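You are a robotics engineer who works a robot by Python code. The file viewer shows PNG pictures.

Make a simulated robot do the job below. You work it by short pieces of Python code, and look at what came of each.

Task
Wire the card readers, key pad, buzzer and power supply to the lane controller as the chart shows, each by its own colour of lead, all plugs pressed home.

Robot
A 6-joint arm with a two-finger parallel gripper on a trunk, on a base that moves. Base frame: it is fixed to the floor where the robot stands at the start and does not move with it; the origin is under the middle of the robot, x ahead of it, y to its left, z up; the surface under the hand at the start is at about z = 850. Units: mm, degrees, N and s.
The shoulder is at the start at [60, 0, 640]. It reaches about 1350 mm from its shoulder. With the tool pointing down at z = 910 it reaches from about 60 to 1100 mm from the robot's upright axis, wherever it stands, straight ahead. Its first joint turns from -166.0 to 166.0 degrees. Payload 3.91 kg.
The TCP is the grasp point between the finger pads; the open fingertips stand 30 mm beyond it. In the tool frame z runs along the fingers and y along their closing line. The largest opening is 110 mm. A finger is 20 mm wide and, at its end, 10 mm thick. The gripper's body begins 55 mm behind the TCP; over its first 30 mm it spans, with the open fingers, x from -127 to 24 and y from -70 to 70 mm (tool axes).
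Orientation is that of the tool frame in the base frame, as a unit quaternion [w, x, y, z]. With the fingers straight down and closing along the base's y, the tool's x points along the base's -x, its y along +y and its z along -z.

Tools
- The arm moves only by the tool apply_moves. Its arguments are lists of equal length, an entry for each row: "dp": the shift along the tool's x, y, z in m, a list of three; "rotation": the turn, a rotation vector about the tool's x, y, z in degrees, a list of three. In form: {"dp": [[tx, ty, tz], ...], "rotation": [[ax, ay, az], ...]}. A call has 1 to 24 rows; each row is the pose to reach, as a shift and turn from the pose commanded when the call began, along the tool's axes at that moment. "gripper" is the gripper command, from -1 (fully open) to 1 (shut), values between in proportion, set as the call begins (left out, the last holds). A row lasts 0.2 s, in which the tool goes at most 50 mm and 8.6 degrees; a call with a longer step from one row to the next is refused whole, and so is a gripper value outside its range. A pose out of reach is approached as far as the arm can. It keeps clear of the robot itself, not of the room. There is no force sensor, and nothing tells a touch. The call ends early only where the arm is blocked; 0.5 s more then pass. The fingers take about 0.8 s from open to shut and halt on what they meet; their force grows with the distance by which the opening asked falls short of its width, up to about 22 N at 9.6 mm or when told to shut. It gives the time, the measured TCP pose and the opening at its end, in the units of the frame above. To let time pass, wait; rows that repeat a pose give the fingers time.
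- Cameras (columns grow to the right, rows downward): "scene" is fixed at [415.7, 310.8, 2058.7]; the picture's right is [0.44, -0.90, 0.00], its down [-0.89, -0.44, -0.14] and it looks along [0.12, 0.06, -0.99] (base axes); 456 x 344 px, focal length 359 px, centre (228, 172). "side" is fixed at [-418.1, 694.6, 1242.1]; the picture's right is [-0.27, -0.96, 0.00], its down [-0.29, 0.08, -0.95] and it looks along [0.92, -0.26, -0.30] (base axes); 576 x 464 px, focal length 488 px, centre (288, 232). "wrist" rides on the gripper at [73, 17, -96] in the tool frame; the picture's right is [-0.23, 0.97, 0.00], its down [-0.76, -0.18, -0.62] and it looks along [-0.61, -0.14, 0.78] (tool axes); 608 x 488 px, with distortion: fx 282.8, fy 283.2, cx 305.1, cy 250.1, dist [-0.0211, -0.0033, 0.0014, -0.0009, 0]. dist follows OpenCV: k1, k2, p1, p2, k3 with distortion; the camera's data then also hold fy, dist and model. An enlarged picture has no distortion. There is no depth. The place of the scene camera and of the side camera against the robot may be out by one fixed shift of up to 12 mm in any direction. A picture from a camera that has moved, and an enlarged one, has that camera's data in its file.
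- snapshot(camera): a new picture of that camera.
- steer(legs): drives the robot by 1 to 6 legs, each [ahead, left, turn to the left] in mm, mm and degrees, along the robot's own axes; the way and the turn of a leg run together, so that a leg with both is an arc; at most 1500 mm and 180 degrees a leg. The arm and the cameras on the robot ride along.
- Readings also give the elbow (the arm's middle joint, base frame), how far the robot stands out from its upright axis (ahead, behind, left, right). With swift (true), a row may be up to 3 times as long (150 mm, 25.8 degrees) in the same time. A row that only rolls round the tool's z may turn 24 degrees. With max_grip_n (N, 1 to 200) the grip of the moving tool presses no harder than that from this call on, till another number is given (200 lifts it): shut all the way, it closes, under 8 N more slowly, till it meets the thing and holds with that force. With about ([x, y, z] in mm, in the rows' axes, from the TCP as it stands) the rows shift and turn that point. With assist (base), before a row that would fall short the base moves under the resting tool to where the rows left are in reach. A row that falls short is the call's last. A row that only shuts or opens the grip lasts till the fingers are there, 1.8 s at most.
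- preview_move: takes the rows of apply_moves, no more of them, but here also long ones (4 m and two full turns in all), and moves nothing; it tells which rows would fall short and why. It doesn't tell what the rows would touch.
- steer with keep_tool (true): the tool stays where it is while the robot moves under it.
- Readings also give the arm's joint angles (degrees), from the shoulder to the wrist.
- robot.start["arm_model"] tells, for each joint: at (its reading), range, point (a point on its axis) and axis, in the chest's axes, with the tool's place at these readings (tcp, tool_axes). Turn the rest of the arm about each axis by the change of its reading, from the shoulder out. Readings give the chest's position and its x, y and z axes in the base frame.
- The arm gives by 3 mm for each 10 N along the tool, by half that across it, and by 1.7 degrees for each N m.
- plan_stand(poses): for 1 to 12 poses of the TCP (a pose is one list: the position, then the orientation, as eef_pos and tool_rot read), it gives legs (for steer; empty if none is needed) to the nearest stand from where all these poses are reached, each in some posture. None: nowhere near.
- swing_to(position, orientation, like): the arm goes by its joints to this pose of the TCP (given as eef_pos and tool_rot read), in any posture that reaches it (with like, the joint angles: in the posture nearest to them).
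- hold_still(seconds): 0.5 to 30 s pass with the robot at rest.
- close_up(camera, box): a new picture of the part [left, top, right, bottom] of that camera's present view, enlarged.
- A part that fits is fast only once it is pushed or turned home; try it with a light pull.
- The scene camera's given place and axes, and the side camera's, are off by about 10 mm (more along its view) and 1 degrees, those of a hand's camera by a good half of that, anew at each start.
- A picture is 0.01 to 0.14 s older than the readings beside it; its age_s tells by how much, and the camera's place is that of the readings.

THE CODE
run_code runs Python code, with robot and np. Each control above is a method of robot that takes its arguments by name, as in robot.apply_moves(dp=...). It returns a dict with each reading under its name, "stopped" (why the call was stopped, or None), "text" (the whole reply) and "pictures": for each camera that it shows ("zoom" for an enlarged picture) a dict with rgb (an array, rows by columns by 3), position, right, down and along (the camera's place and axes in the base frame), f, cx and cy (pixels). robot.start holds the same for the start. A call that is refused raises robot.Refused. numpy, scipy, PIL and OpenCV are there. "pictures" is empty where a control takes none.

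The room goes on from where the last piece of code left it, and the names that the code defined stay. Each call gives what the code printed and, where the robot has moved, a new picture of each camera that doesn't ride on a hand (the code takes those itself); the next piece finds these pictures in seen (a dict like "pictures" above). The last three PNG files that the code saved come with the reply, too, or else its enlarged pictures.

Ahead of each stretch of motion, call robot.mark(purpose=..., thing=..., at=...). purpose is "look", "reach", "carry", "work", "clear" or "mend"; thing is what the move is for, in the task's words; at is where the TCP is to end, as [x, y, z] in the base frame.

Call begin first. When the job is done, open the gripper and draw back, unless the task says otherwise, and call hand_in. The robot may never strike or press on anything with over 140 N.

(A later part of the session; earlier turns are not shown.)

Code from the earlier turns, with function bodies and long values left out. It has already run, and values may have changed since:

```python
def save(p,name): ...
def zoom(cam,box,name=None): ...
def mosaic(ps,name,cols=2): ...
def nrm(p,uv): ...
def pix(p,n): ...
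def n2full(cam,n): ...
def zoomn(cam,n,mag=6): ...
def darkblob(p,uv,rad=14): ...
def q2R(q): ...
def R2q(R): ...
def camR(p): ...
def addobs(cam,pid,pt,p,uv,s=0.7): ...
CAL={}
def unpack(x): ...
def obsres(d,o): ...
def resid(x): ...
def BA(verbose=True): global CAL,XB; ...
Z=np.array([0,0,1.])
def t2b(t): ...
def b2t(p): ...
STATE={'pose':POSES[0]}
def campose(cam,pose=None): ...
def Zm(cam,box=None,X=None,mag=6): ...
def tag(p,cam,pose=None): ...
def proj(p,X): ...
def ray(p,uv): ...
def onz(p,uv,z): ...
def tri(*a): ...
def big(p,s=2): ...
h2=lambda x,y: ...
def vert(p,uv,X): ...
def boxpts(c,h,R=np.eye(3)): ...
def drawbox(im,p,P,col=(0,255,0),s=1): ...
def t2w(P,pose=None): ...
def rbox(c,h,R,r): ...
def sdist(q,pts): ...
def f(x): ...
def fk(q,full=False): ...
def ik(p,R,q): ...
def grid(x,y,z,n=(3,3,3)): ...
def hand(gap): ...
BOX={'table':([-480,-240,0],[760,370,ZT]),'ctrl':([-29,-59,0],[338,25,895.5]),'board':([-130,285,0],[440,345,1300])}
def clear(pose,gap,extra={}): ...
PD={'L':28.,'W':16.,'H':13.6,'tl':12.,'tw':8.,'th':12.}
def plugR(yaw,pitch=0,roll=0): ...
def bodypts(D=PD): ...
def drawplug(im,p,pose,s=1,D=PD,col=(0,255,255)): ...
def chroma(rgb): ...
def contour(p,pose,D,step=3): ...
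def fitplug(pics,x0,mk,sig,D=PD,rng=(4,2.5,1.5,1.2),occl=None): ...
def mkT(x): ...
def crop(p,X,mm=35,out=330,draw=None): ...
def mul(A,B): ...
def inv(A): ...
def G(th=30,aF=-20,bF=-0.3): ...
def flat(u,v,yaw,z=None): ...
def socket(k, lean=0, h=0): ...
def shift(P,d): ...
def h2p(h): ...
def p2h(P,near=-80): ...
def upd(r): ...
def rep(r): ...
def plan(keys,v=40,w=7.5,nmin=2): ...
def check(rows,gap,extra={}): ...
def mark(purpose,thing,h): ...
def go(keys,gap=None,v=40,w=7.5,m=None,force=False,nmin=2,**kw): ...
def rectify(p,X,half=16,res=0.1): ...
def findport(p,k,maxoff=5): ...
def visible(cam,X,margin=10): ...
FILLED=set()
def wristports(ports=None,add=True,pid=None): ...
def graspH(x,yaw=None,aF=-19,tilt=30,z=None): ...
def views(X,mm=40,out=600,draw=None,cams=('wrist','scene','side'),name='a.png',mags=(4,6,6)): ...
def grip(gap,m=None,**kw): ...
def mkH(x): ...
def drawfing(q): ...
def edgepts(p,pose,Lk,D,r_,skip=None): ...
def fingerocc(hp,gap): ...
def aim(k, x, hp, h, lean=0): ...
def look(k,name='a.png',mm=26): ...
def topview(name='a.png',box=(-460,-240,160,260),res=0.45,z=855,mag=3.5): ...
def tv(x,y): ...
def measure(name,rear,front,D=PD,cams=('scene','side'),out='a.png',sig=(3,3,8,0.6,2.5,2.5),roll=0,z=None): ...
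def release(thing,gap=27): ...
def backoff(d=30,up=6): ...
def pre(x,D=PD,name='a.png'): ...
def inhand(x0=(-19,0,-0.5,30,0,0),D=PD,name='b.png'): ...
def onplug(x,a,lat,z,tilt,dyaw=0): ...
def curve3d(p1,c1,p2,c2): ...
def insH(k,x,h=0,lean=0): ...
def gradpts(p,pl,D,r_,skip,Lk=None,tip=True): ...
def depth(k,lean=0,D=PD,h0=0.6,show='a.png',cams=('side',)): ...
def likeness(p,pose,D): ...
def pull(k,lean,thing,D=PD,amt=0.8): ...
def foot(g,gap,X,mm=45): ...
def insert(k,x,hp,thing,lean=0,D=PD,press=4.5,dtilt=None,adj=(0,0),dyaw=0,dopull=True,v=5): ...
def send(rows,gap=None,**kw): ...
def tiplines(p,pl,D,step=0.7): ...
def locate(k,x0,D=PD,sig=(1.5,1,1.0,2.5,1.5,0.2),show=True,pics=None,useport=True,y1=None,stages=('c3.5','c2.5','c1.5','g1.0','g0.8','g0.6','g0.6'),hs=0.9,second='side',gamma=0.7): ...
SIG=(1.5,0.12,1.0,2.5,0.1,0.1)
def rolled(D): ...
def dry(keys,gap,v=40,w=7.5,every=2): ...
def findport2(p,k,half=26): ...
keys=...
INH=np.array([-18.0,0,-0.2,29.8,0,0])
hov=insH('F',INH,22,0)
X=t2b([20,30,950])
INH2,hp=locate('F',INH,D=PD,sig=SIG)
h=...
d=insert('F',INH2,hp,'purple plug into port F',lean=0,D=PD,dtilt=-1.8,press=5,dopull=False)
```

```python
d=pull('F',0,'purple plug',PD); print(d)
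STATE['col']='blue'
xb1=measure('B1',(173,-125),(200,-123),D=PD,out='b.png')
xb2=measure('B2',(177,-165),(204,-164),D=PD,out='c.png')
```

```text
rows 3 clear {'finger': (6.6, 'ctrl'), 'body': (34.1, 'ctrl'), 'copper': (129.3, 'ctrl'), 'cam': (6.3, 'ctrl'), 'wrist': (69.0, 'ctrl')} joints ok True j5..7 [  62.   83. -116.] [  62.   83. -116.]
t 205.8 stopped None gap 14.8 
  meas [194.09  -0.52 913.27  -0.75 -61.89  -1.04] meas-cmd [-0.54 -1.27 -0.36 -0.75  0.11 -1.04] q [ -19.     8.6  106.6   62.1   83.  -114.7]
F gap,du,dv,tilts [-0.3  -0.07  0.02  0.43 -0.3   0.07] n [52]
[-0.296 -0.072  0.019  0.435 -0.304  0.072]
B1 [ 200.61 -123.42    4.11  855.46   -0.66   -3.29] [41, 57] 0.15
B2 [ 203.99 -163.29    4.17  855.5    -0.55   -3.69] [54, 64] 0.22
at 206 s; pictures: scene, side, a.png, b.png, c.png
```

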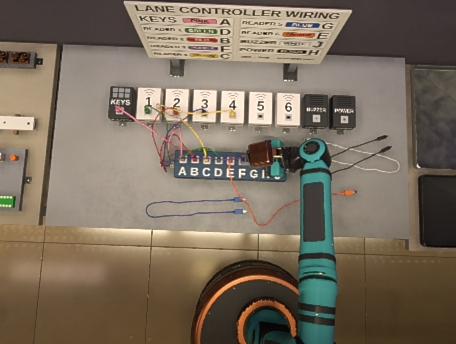

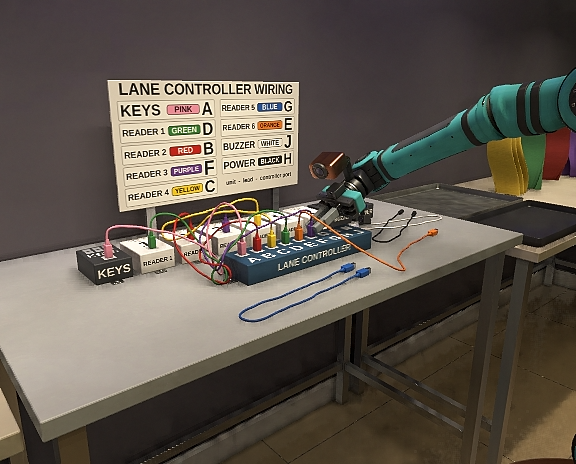

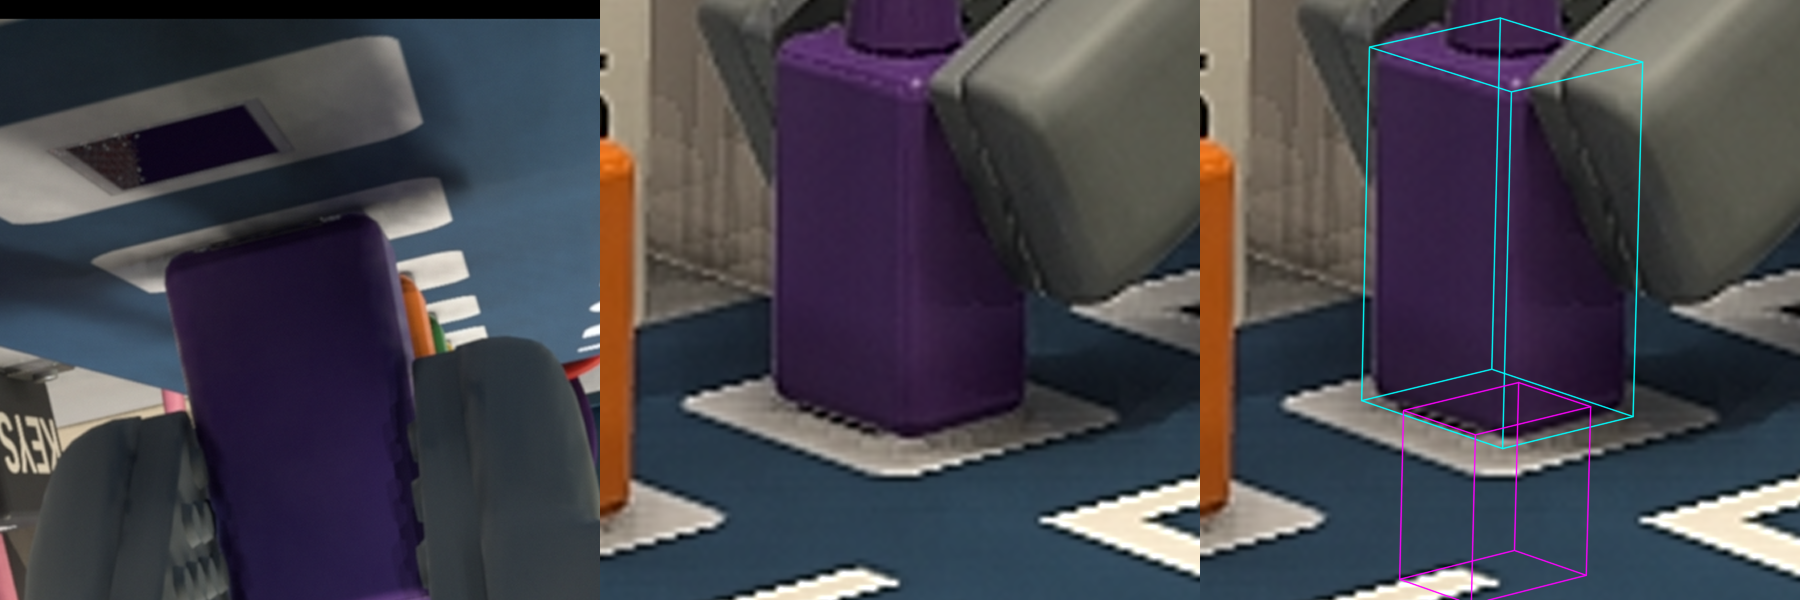

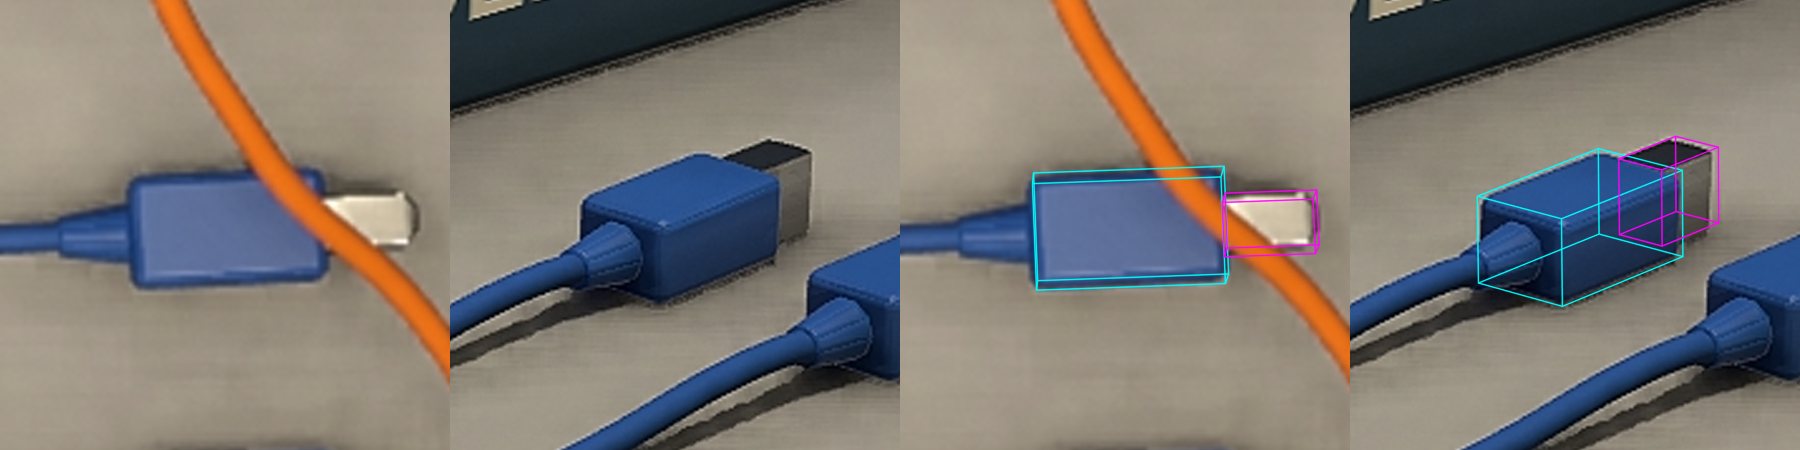

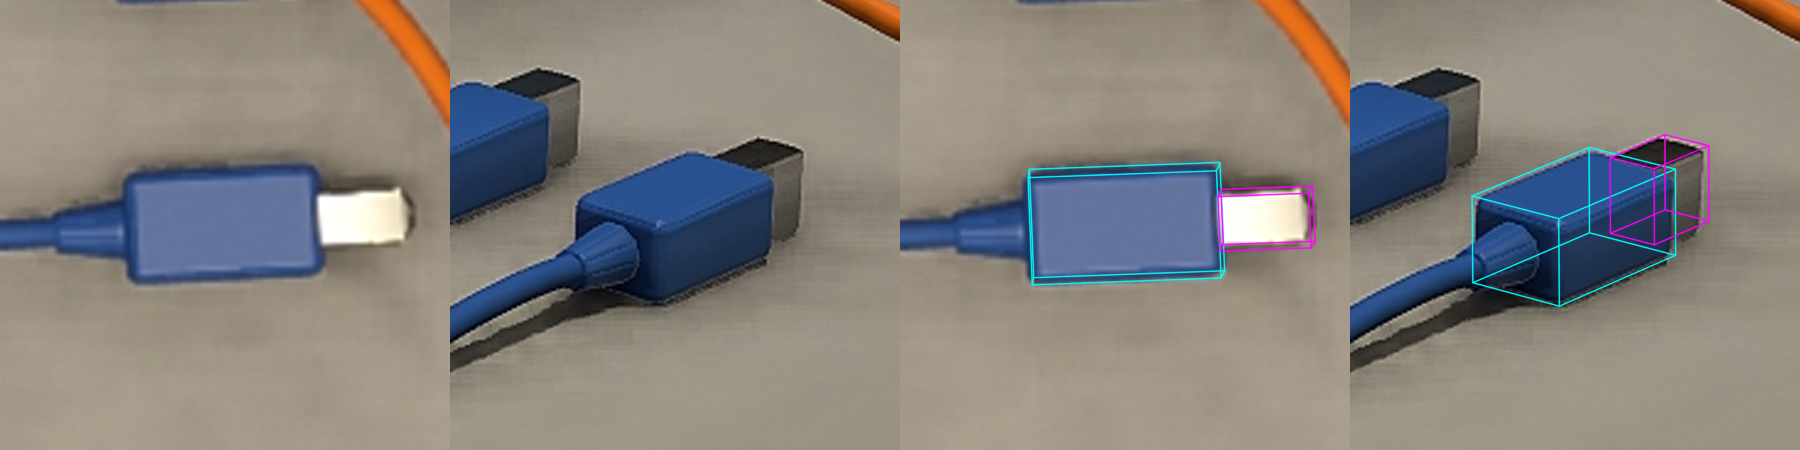

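```python
FILLED.add('F')
print(BOX)
X=t2b([200,-90,910]); mosaic([crop(Zm('side',X=X,mag=4),X,140,900),crop(Zm('scene',X=X,mag=4),X,140,900)],'b.png',2)
```

```text
{'table': ([-458, -233, 0], [764, 404, 849.0]), 'ctrl': ([-30, -60, 0], [342, 26, 894.0]), 'board': ([-135, 310, 0], [450, 345, 1250]), 'uK': ([-259, 126, 0], [-181, 245, 894.0]), 'u1': ([-165, 126, 0], [-87, 245, 894.0]), 'u2': ([-71, 126, 0], [7, 245, 894.0]), 'u3': ([23, 126, 0], [101, 245, 894.0]), 'u4': ([117, 126, 0], [195, 245, 894.0]), 'u5': ([211, 126, 0], [289, 245, 894.0]), 'u6': ([305, 126, 0], [383, 245, 894.0]), 'uBZ': ([399, 126, 0], [477, 245, 894.0]), 'uPW': ([493, 126, 0], [571, 245, 894.0])}
at 206 s; pictures: b.png
```

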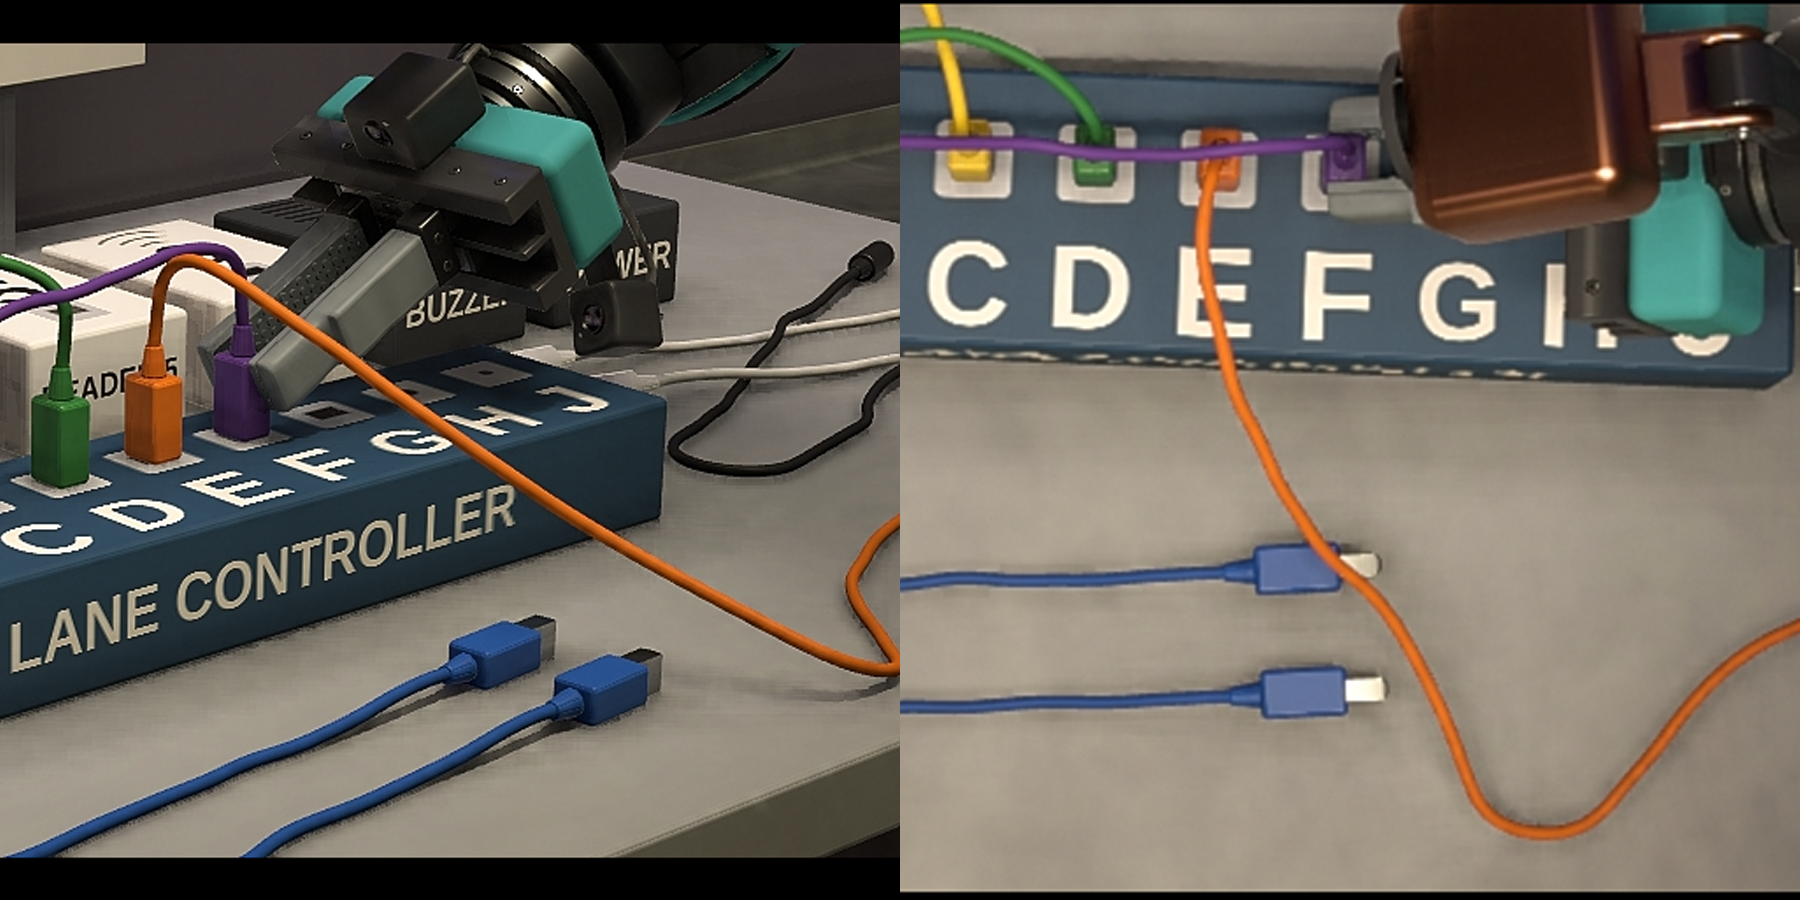

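```python
X=t2b([200,-90,910]); qa=crop(Zm('side',X=X,mag=4),X,140,900); qb=crop(Zm('scene',X=X,mag=4),X,140,900)
c2=[(160,290),(185,260),(240,290),(330,350),(420,412),(520,487),(620,552),(740,612),(840,660),(890,668)]
c1=[(x-900,y) for x,y in [(1203,230),(1212,300),(1232,385),(1275,480),(1325,552),(1385,607),(1432,690),(1470,785),(1520,830)]]
OC=curve3d(qb,c1,qa,c2); print(np.round(OC,1))
OCd=np.stack([np.interp(np.linspace(0,len(OC)-1,100),np.arange(len(OC)),OC[:,i]) for i in range(3)],1)
def boxdist(Pt,h,gap):
    pose=h2p(h); T=(np.array([t2b(p) for p in Pt])-pose[0])@pose[1]; g=gap/2; out={}
    for n,(lo,hi) in {'f+':([-11,g,-55],[11,g+13,30]),'f-':([-11,-g-13,-55],[11,-g,30]),'body':([-30,-68,-110],[26,68,-52])}.items():
        d=np.maximum(np.array(lo)-T,T-np.array(hi)); out[n]=round(float(np.where((d>0).any(1),np.linalg.norm(np.maximum(d,0),axis=1),d.max(1)).min()),1)
    return out
for x in (xb1,xb2):
    g=graspH(x,aF=-19,tilt=30,z=855.8); print(np.round(g,1),boxdist(OCd,g,26),boxdist(OCd,g+[-10,0,24,0,0,0],26),clear(h2p(g),26))
```

```text
[[ 151.4  -30.2  962.7    0.1]
 [ 154.9  -50.5  956.4    0.1]
 [ 162.   -74.7  945.5    0.1]
 [ 176.5 -101.7  928.1    0.1]
 [ 193.2 -122.   909.7    0. ]
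 [ 213.5 -137.6  892.4    0.1]
 [ 229.9 -162.5  878.8    0. ]
 [ 243.5 -191.8  868.     0.2]
 [ 260.8 -205.7  859.1    0. ]]
[ 181.7 -124.8  855.8    4.1   30.     0. ] {'f+': 30.0, 'f-': 21.9, 'body': 5.0} {'f+': 26.7, 'f-': 18.5, 'body': 12.5} {'finger': (1.8, 'table'), 'body': (24.6, 'ctrl'), 'copper': (9.5, 'table'), 'cam': (136.4, 'ctrl'), 'wrist': (109.9, 'ctrl')}
[ 185.  -164.7  855.8    4.2   30.     0. ] {'f+': 41.0, 'f-': 30.1, 'body': 12.5} {'f+': 45.0, 'f-': 26.7, 'body': 31.2} {'finger': (1.8, 'table'), 'body': (52.9, 'ctrl'), 'copper': (9.5, 'table'), 'cam': (158.2, 'table'), 'wrist': (129.2, 'ctrl')}
at 206 s; pictures: 600_zoom.png, 601_zoom.png
```

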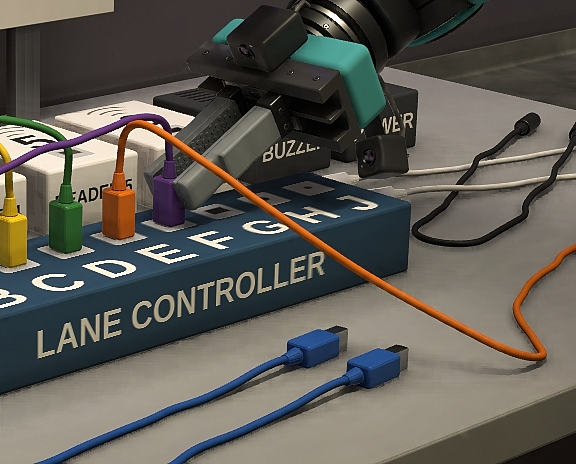

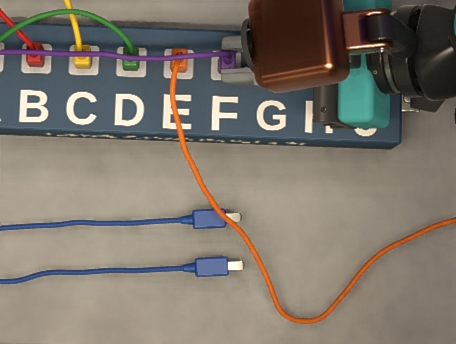

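```python
g=graspH(xb1,aF=-19,tilt=30,z=855.8)+[0.3,0.3,0,0,0,0]
keys=[backoff(30,12),[200,-55,1010,1,-36,0],[132,-130,965,4,14,0],g+[-14,-1,25,0,0,0]]
for P in plan(keys,[25,42,42,30],8.2): h=p2h(P); print(np.round(h),boxdist(OCd,h,26),min(clear(P,26).items(),key=lambda t:t[1][0]))
print(boxdist(np.array([[204-27,-165,862],[204,-163,862],[190,-156,862]]),g,26))
```

```text
[206.   1. 921.   0. -62.   0.] {'f+': 57.5, 'f-': 73.3, 'body': 108.5} ('finger', (17.9, 'ctrl'))
[221.   1. 938.   0. -62.   0.] {'f+': 65.5, 'f-': 79.5, 'body': 129.8} ('finger', (35.1, 'ctrl'))
[217. -12. 970.   0. -56.   0.] {'f+': 61.0, 'f-': 69.0, 'body': 140.5} ('finger', (67.9, 'ctrl'))
[211. -29. 992.   0. -49.   0.] {'f+': 64.9, 'f-': 65.7, 'body': 146.0} ('finger', (90.5, 'ctrl'))
[ 204.  -46. 1006.    1.  -41.   -0.] {'f+': 70.8, 'f-': 67.6, 'body': 149.6} ('finger', (105.9, 'ctrl'))
[ 197.  -60. 1010.    1.  -33.   -0.] {'f+': 71.1, 'f-': 64.1, 'body': 145.9} ('finger', (110.3, 'ctrl'))
[ 186.  -75. 1008.    2.  -25.    0.] {'f+': 67.7, 'f-': 57.9, 'body': 136.9} ('finger', (109.3, 'ctrl'))
[ 174.  -89. 1003.    2.  -18.    0.] {'f+': 64.9, 'f-': 51.8, 'body': 126.8} ('finger', (106.5, 'ctrl'))
[ 160. -103.  997.    3.  -10.    0.] {'f+': 64.4, 'f-': 47.9, 'body': 117.2} ('finger', (103.5, 'ctrl'))
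[ 148. -115.  989.    3.   -2.    0.] {'f+': 66.2, 'f-': 45.6, 'body': 109.6} ('finger', (100.2, 'ctrl'))
[ 137. -125.  979.    4.    6.    0.] {'f+': 68.3, 'f-': 45.0, 'body': 103.7} ('finger', (94.6, 'ctrl'))
[ 132. -130.  966.    4.   13.   -0.] {'f+': 66.1, 'f-': 42.4, 'body': 96.4} ('finger', (84.7, 'ctrl'))
[ 138. -130.  943.    4.   21.    0.] {'f+': 52.3, 'f-': 29.1, 'body': 76.7} ('finger', (65.8, 'ctrl'))
[ 149. -129.  917.    4.   25.    0.] {'f+': 38.3, 'f-': 20.0, 'body': 51.8} ('finger', (50.1, 'ctrl'))
[ 162. -127.  892.    4.   29.    0.] {'f+': 29.7, 'f-': 20.5, 'body': 26.5} ('finger', (38.1, 'table'))
[ 168. -125.  881.    4.   30.   -0.] {'f+': 29.3, 'f-': 21.3, 'body': 15.7} ('finger', (26.8, 'table'))
{'f+': 6.0, 'f-': 45.0, 'body': 72.7}
at 206 s; pictures: none, as the robot has not moved
```

```python
release('purple plug',26)
r=go(keys,gap=26,v=[25,42,42,30],w=8.2,m=('reach','blue plug'))
y=pre(xb1,PD,'a.png')
X=CAL['P']['E']+10*Z; mosaic([crop(Zm('side',X=X),X,70,800)],'b.png',1)
```

```text
t 206.7 stopped None gap 26.0 
  meas [194.02  -0.69 913.26  -0.96 -61.66  -1.02] meas-cmd [-0.61 -1.44 -0.37 -0.96  0.34 -1.02] q [ -19.1    8.5  106.6   61.9   82.9 -114.5]
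rows 16 clear {'finger': (17.9, 'ctrl'), 'body': (45.4, 'ctrl'), 'copper': (34.5, 'table'), 'cam': (21.3, 'ctrl'), 'wrist': (84.5, 'ctrl')} joints ok True j5..7 [ -27.   83. -115.] [ 62.  87. -59.]
t 210.3 stopped None gap 26.0 
  meas [ 167.66 -126.64  883.06    3.92   30.15   -0.14] meas-cmd [-0.3  -1.15  2.26 -0.19  0.15 -0.14] q [-53.9   1.  109.1 -27.1  84.6 -58.3]
plug [ 200.38 -121.67    5.2   855.72    1.52   -1.  ] [64] aF -32.63 lateral -0.86 dyaw -1.1
at 210 s; pictures: scene, side, a.png, b.png
```

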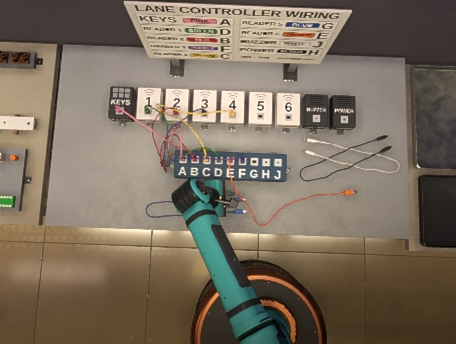

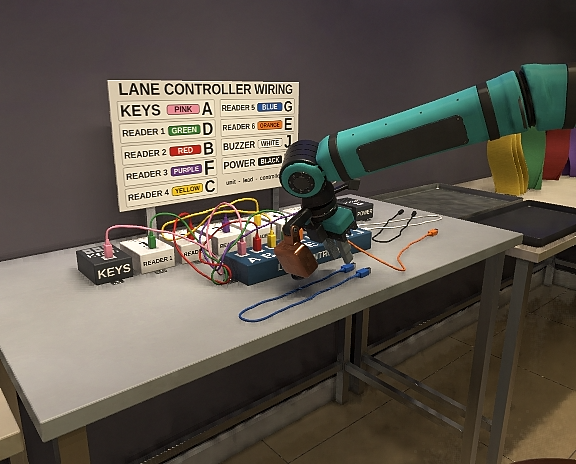

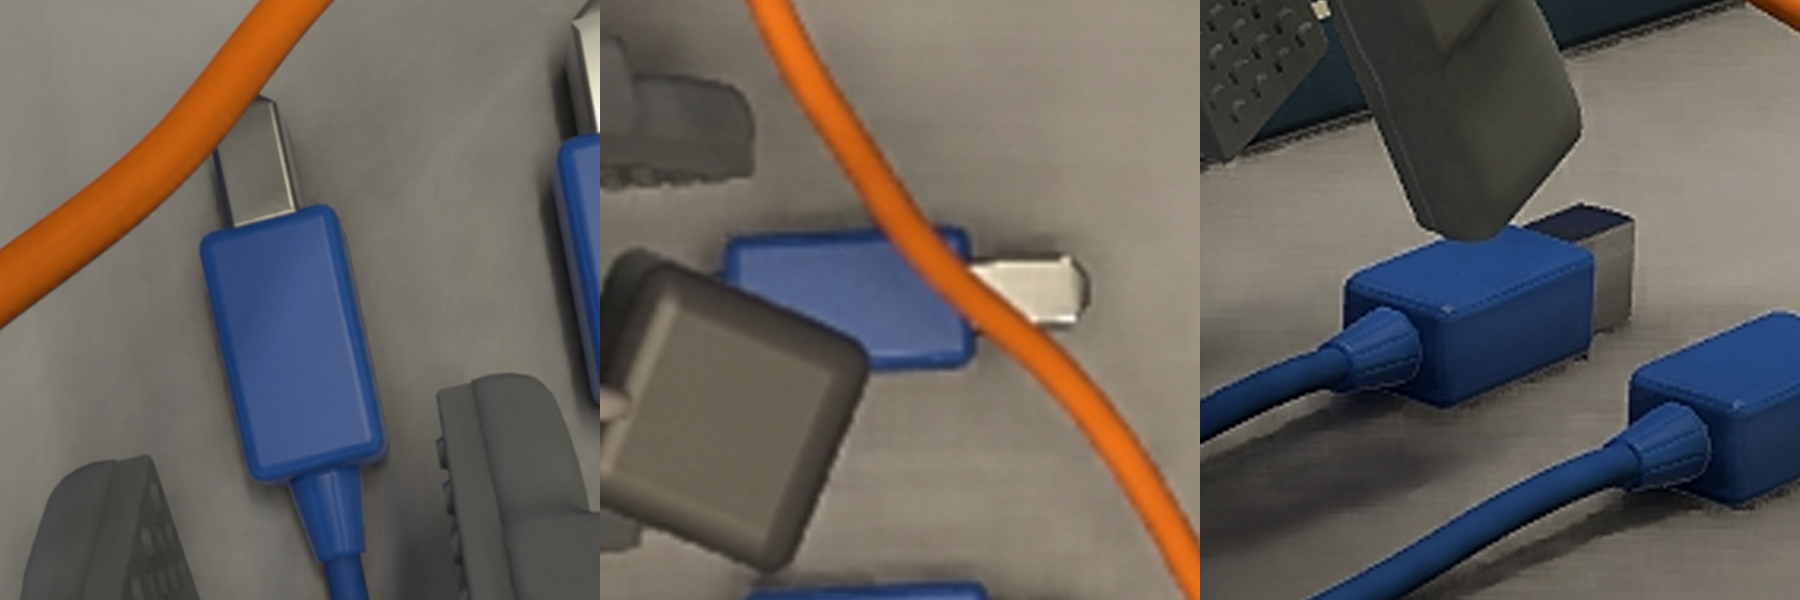

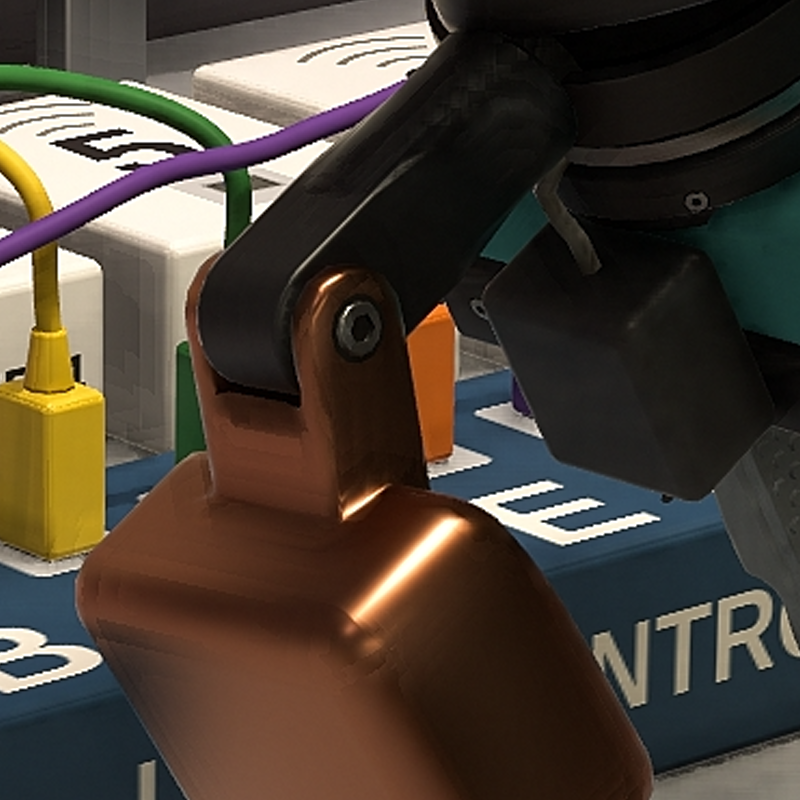

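```python
y2=np.array([200.6,-122.0,4.6])
g=graspH(y2,aF=-18.8,tilt=30.5,z=855.3)
r=go([g],v=14,m=('reach','blue plug'),force=True)
assert abs(p2h(STATE['meas'])[2]-g[2])<4
r=grip(0)
INH=inhand((-19,0,-0.5,30.5,0,0),PD,'b.png')
INH=np.array([-19,0,0.3,30,0,0]); hov=insH('5',INH,22,0); print(hov)
keys=[g+[-32,-3,36,0,-5,0],[125,-120,965,4,6,0],[165,-45,1040,3,-25,0],[232,90,1030,1,-52,0],hov+[-1,-8,36,0,0,0],hov]
for P in plan(keys,[25,36,36,36,28,14],7): 
    h=p2h(P); tip=b2t(t2w([13,0,0],mul(P,mkH(INH)))); print(np.round(h),np.round(tip),round(np.linalg.norm(OCd-tip,axis=1).min()),min(boxdist(OCd,h,15).values()),min(clear(P,15).items(),key=lambda t:t[1][0]))
```

```text
rows 4 clear {'finger': (1.2, 'table'), 'body': (23.4, 'ctrl'), 'copper': (7.7, 'table'), 'cam': (135.4, 'ctrl'), 'wrist': (108.4, 'ctrl')} joints ok True j5..7 [-28.  81. -59.] [-27.  84. -59.]
t 211.6 stopped None gap 26.0 
  meas [ 181.65 -123.71  856.76    4.52   30.54   -0.22] meas-cmd [-0.21 -0.2   1.46 -0.08  0.04 -0.22] q [-52.8   1.4 111.5 -28.   81.7 -58.3]
t 212.1 stopped None gap 15.4 
  meas [ 181.28 -123.54  857.26    4.52   30.54   -0.22] meas-cmd [-0.58 -0.03  1.96 -0.08  0.04 -0.22] q [-52.8   1.4 111.4 -28.   81.8 -58.4]
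inhand [-19.19  -0.16  -2.05  30.36   1.     0.32] [55] 0.27
[250.324 154.874 934.902   0.    -60.      0.   ]
[ 172. -125.  864.    5.   30.   -0.] [ 204. -122.  864.] 34 10.2 ('finger', (10.1, 'table'))
[ 155. -126.  882.    5.   27.    0.] [ 187. -124.  880.] 27 23.8 ('finger', (28.9, 'table'))
[ 141. -126.  909.    5.   22.    0.] [ 173. -123.  904.] 20 30.3 ('finger', (50.5, 'ctrl'))
[ 131. -124.  935.    4.   15.    0.] [ 162. -122.  927.] 24 32.6 ('finger', (61.0, 'ctrl'))
[ 125. -121.  958.    4.    8.    0.] [ 155. -119.  946.] 33 39.6 ('finger', (76.8, 'ctrl'))
[ 126. -116.  979.    4.    1.   -0.] [ 154. -114.  964.] 40 47.1 ('finger', (93.4, 'ctrl'))
[ 133. -103. 1001.    4.   -5.    0.] [ 159. -102.  982.] 46 54.9 ('finger', (109.1, 'ctrl'))
[ 143.  -86. 1021.    3.  -12.    0.] [166. -84. 999.] 53 63.5 ('finger', (124.9, 'ctrl'))
[ 154.  -65. 1035.    3.  -19.   -0.] [ 175.  -64. 1011.] 59 71.2 ('finger', (137.9, 'ctrl'))
[ 166.  -42. 1040.    3.  -26.    0.] [ 184.  -41. 1013.] 61 76.5 ('finger', (141.6, 'ctrl'))
[ 181.  -15. 1039.    3.  -33.   -0.] [ 195.  -14. 1011.] 67 81.0 ('finger', (139.9, 'ctrl'))
[ 197.   15. 1038.    2.  -39.    0.] [ 208.   15. 1008.] 86 90.9 ('finger', (137.5, 'ctrl'))
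[ 212.   45. 1036.    2.  -44.    0.] [ 220.   45. 1005.] 110 109.6 ('finger', (134.6, 'ctrl'))
[ 226.   76. 1032.    1.  -50.   -0.] [ 232.   76. 1001.] 138 133.5 ('finger', (134.6, 'ctrl'))
[ 236.  103. 1025.    1.  -54.   -0.] [239. 103. 993.] 162 154.1 ('finger', (122.9, 'u5'))
[ 243.  122. 1008.    0.  -57.    0.] [244. 122. 976.] 179 166.3 ('finger', (106.0, 'u5'))
[247. 138. 988.   0. -59.  -0.] [247. 138. 956.] 194 176.6 ('finger', (85.4, 'u5'))
[249. 148. 967.   0. -60.   0.] [249. 148. 935.] 205 183.5 ('cam', (62.3, 'uBZ'))
[250. 152. 954.   0. -60.   0.] [250. 152. 922.] 211 186.5 ('cam', (49.2, 'uBZ'))
[250. 154. 941.   0. -60.   0.] [250. 154. 909.] 216 189.3 ('cam', (35.9, 'uBZ'))
[250. 155. 935.   0. -60.   0.] [250. 155. 903.] 218 190.2 ('cam', (29.8, 'uBZ'))
at 212 s; pictures: scene, side, b.png
```

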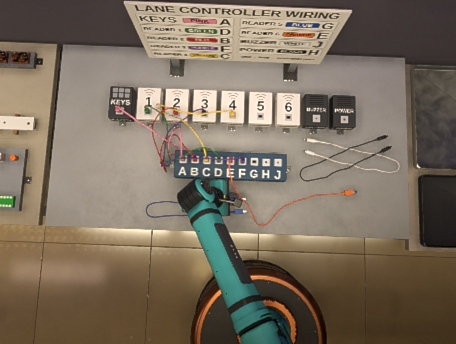

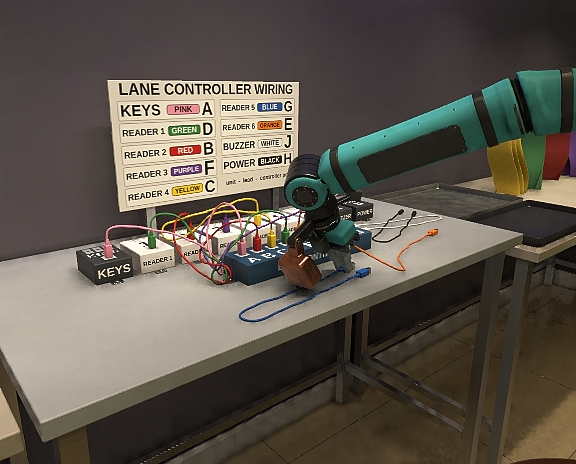

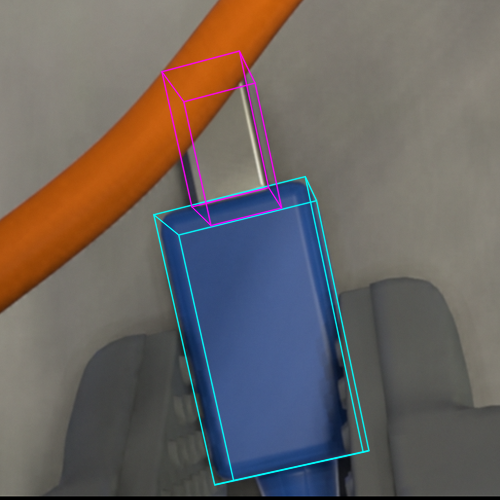

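```python
r=go(keys,v=[25,36,36,36,28,14],w=7,m=('carry','blue plug'))
topview('b.png',(-200,-240,800,260),0.6)
INH2,hp=locate('5',INH,D=PD,sig=SIG)
```

```text
rows 21 clear {'finger': (10.1, 'table'), 'body': (33.0, 'ctrl'), 'copper': (18.3, 'table'), 'cam': (29.8, 'uBZ'), 'wrist': (83.2, 'board')} joints ok True j5..7 [ -27.   82. -109.] [ 59.  91. -59.]
t 216.7 stopped None gap 15.3 
  meas [249.8  154.82 934.27  -1.08 -59.92  -1.06] meas-cmd [-0.53 -0.05 -0.64 -1.08  0.08 -1.06] q [ -16.4   22.4   84.2   58.9   88.4 -108.2]
port in wrist [-4.    0.76 13.12  9.15]
n [54, 69] inhand [-19.56   0.2    0.07  29.68   0.02   0.  ] true-cmd [-0.42 -0.23 -1.45 -0.06  0.01 -0.08] dil [ 0.02  0.09  0.3   0.19 -0.17  0.15 -0.06  0.  ]
tip-socket [ 0.   -0.04  6.99] axis lean uv deg [ 0.33 -0.02] b dir 0.0
at 217 s; pictures: scene, side, b.png, a.png
```

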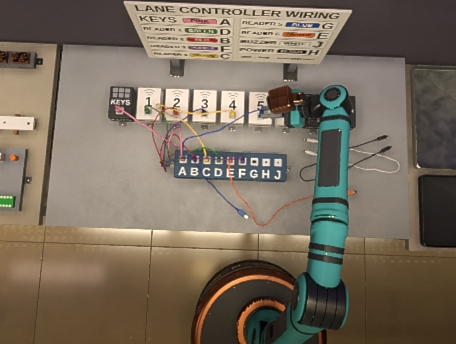

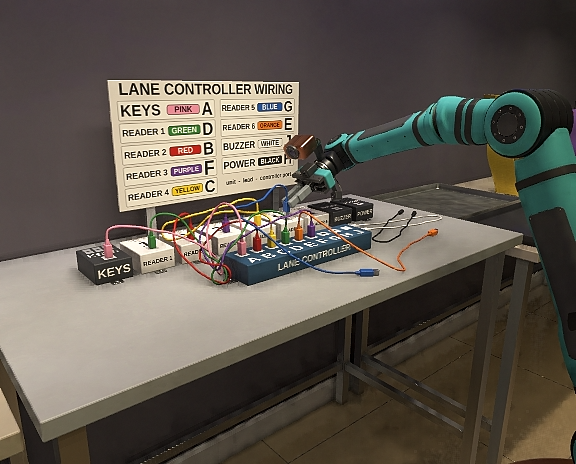

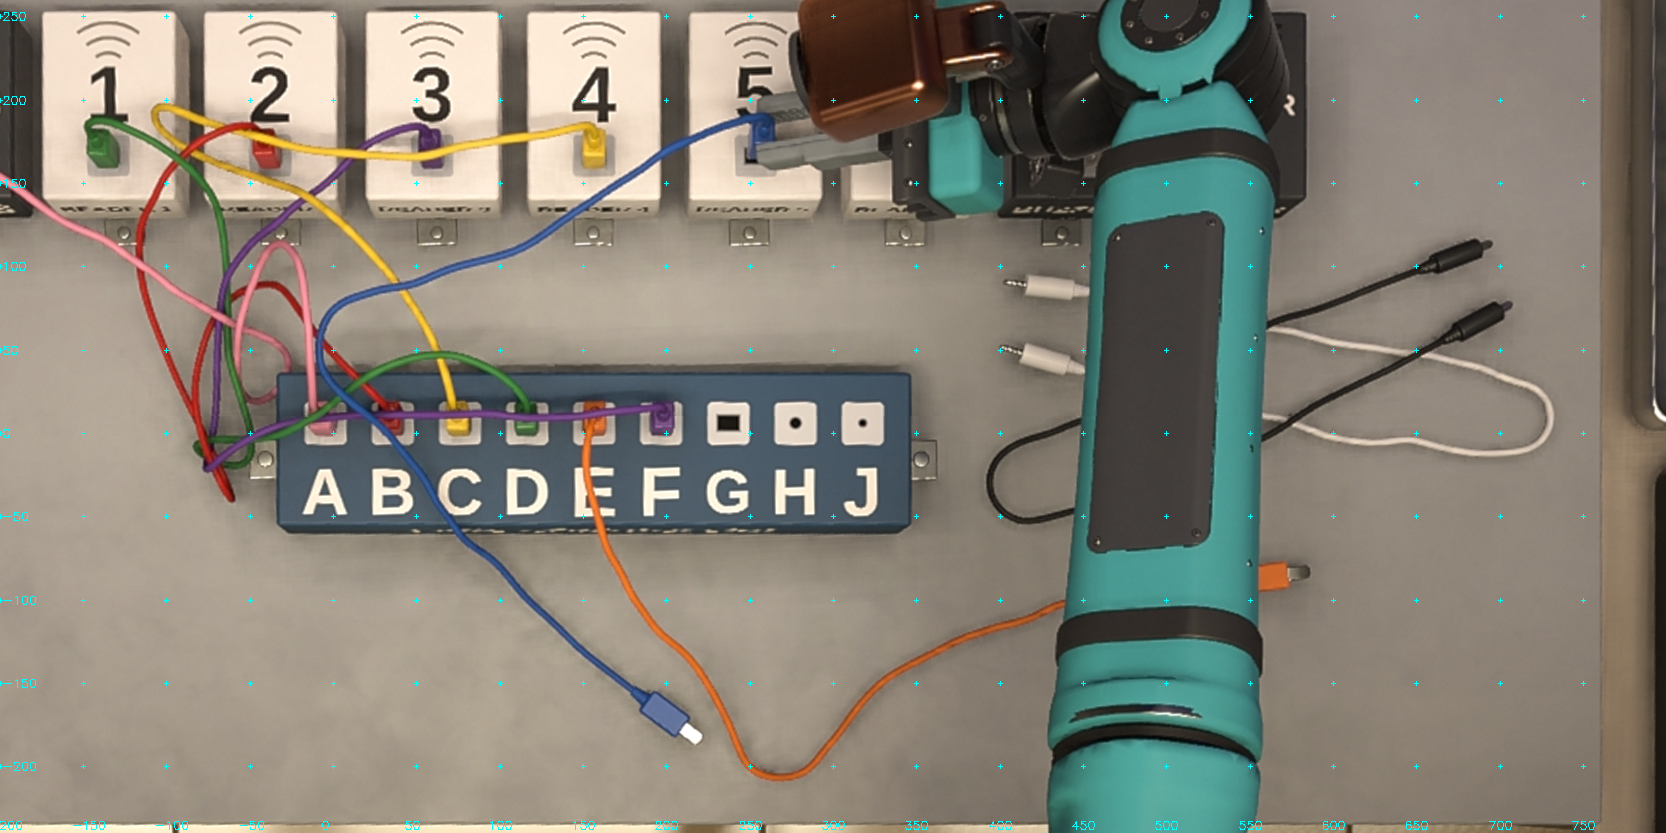

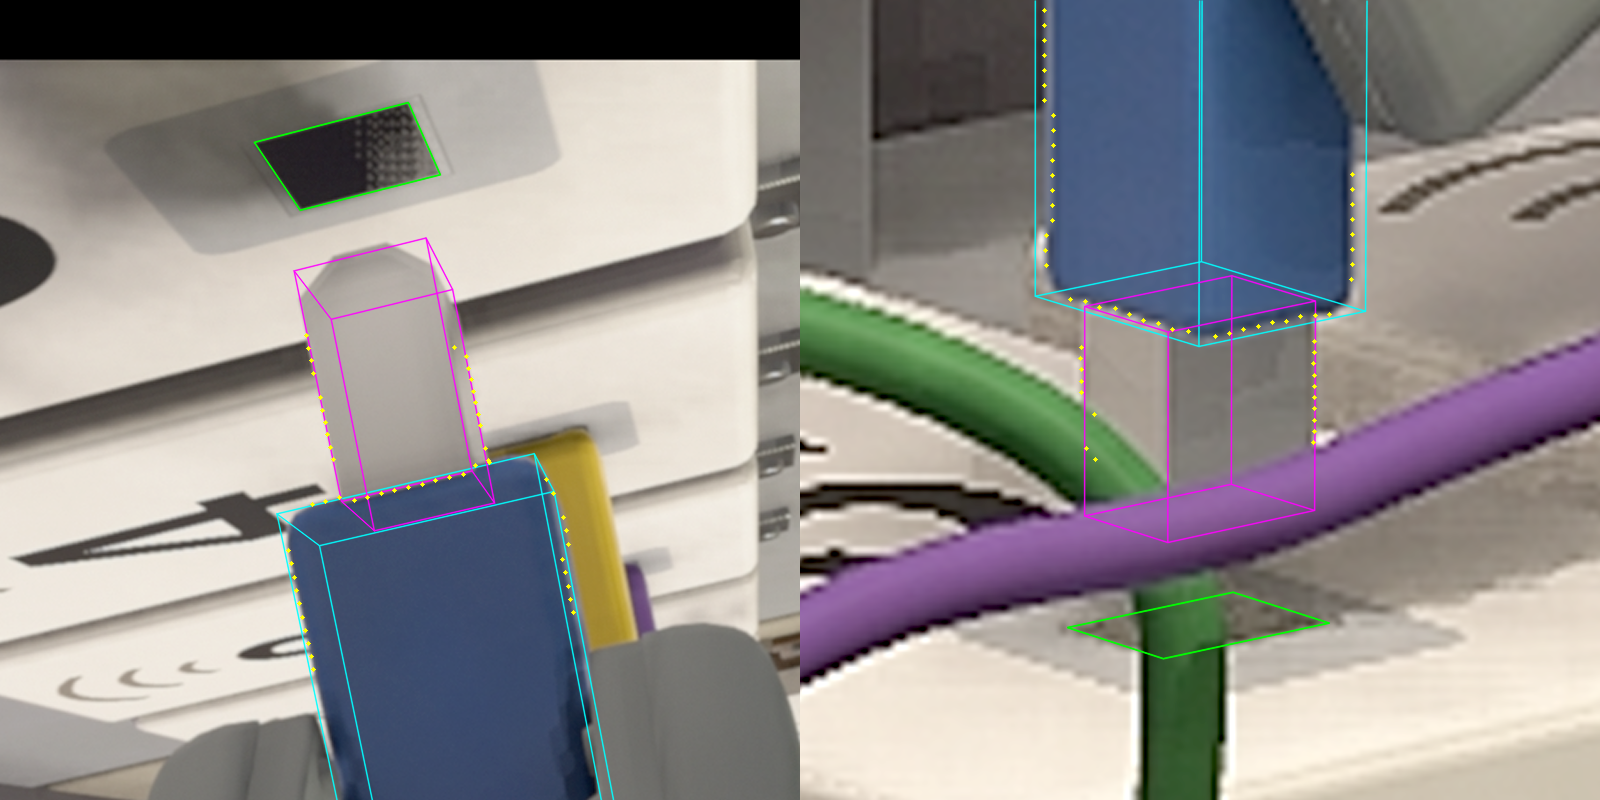

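```python
d=insert('5',INH2,hp,'blue plug into reader 5',lean=0,D=PD,dtilt=-0.1,press=5,adj=(0.15,0),dopull=False); print(d)
```

```text
dtilt -0.1 k0 [250.53 154.91 914.91   0.   -60.1    0.  ]
rows 8 clear {'finger': (7.2, 'u5'), 'body': (37.5, 'u6'), 'copper': (127.2, 'board'), 'cam': (4.5, 'uBZ'), 'wrist': (63.5, 'uBZ')} joints ok True j5..7 [  59.   88. -111.] [  59.   89. -109.]
t 218.5 stopped None gap 15.3 
  meas [250.88 155.68 915.31  -0.72 -60.46  -0.55] meas-cmd [ 0.36  0.76  5.4  -0.72 -0.36 -0.55] q [ -16.3   23.    85.8   59.5   87.6 -110.2]
5 gap,du,dv,tilts [-0.42  0.02 -0.    1.18 -0.06  0.02] n [31]
[-0.417  0.02  -0.003  1.182 -0.056  0.019]
at 219 s; pictures: scene, side, b.png
```

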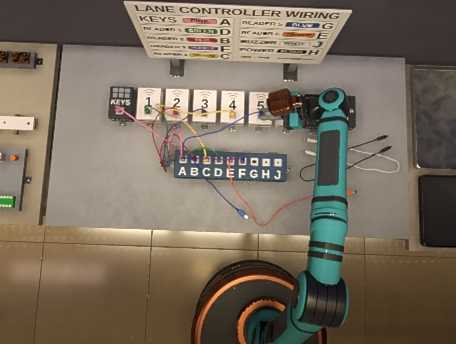

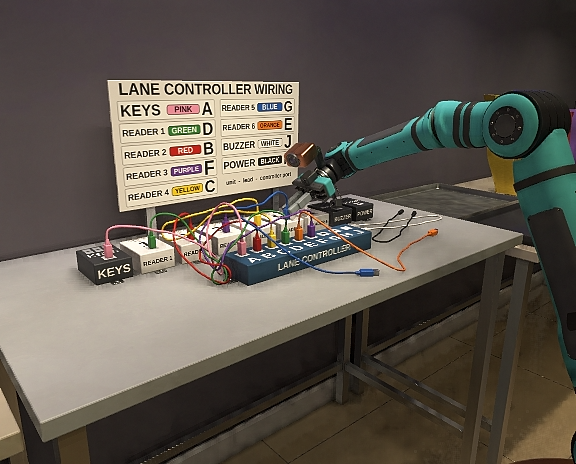

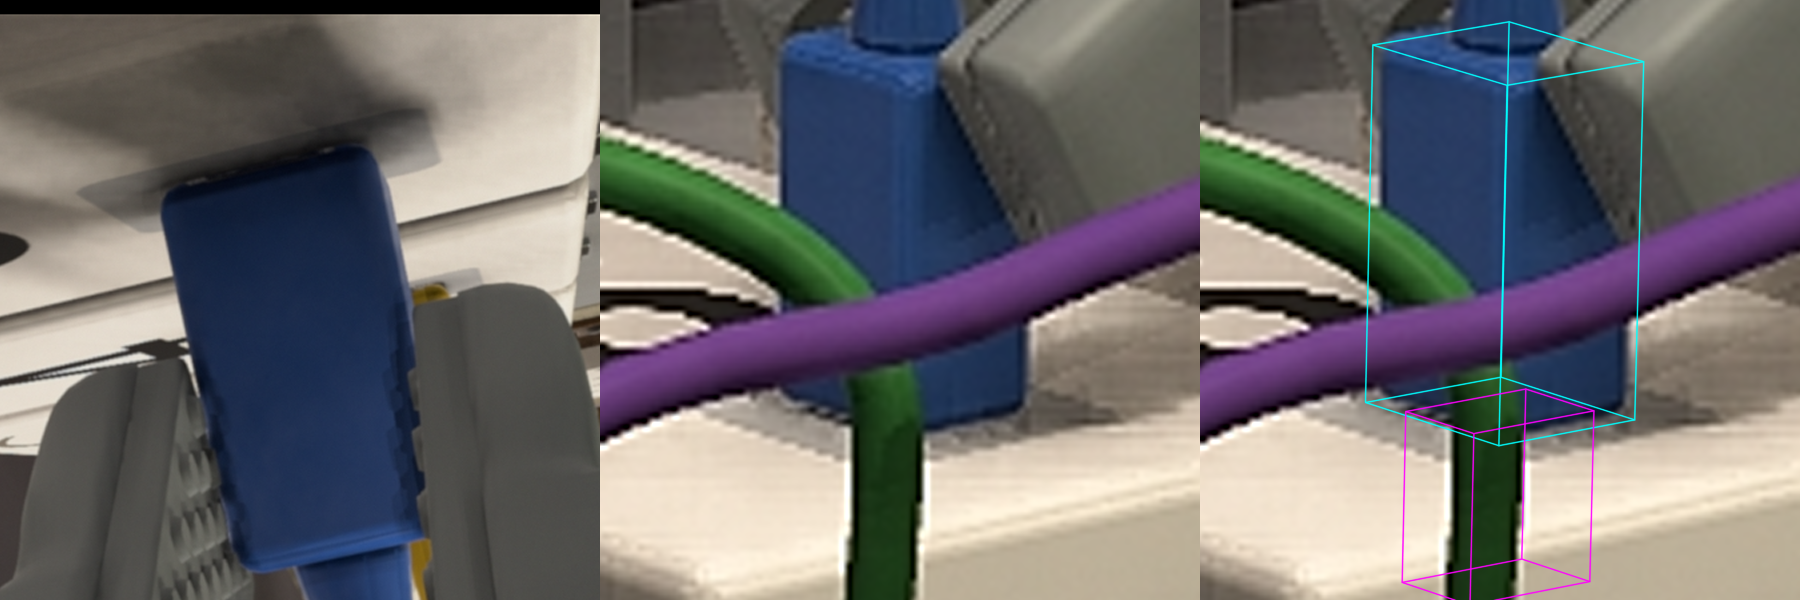

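```python
d=pull('5',0,'blue plug',PD,amt=1.2); print(d)
xb2=measure('B2',(187,-161),(208,-177),D=PD,out='b.png',sig=(3,3,8,1.5,4,8))
X=t2b([150,-90,910]); qa=crop(Zm('side',X=X,mag=3.5),X,160,900); qb=crop(Zm('scene',X=X,mag=3.5),X,160,900); mosaic([qa,qb],'c.png',2)
```

```text
rows 4 clear {'finger': (8.4, 'u5'), 'body': (38.6, 'u6'), 'copper': (127.2, 'board'), 'cam': (5.6, 'uBZ'), 'wrist': (64.7, 'uBZ')} joints ok True j5..7 [  59.   88. -111.] [  59.   88. -111.]
t 219.5 stopped None gap 15.3 
  meas [250.69 155.69 915.22  -0.93 -59.83  -0.61] meas-cmd [ 0.17  0.77 -0.89 -0.93  0.27 -0.61] q [ -16.4   22.8   85.8   59.    87.3 -109.9]
5 gap,du,dv,tilts [-0.39 -0.04  0.01  0.82  0.21  0.02] n [34]
[-0.394 -0.036  0.008  0.817  0.21   0.015]
B2 [ 209.93 -176.65  -36.84  855.44   -0.21   -2.98] [53, 63] 0.26
at 220 s; pictures: scene, side, a.png, b.png, c.png
```

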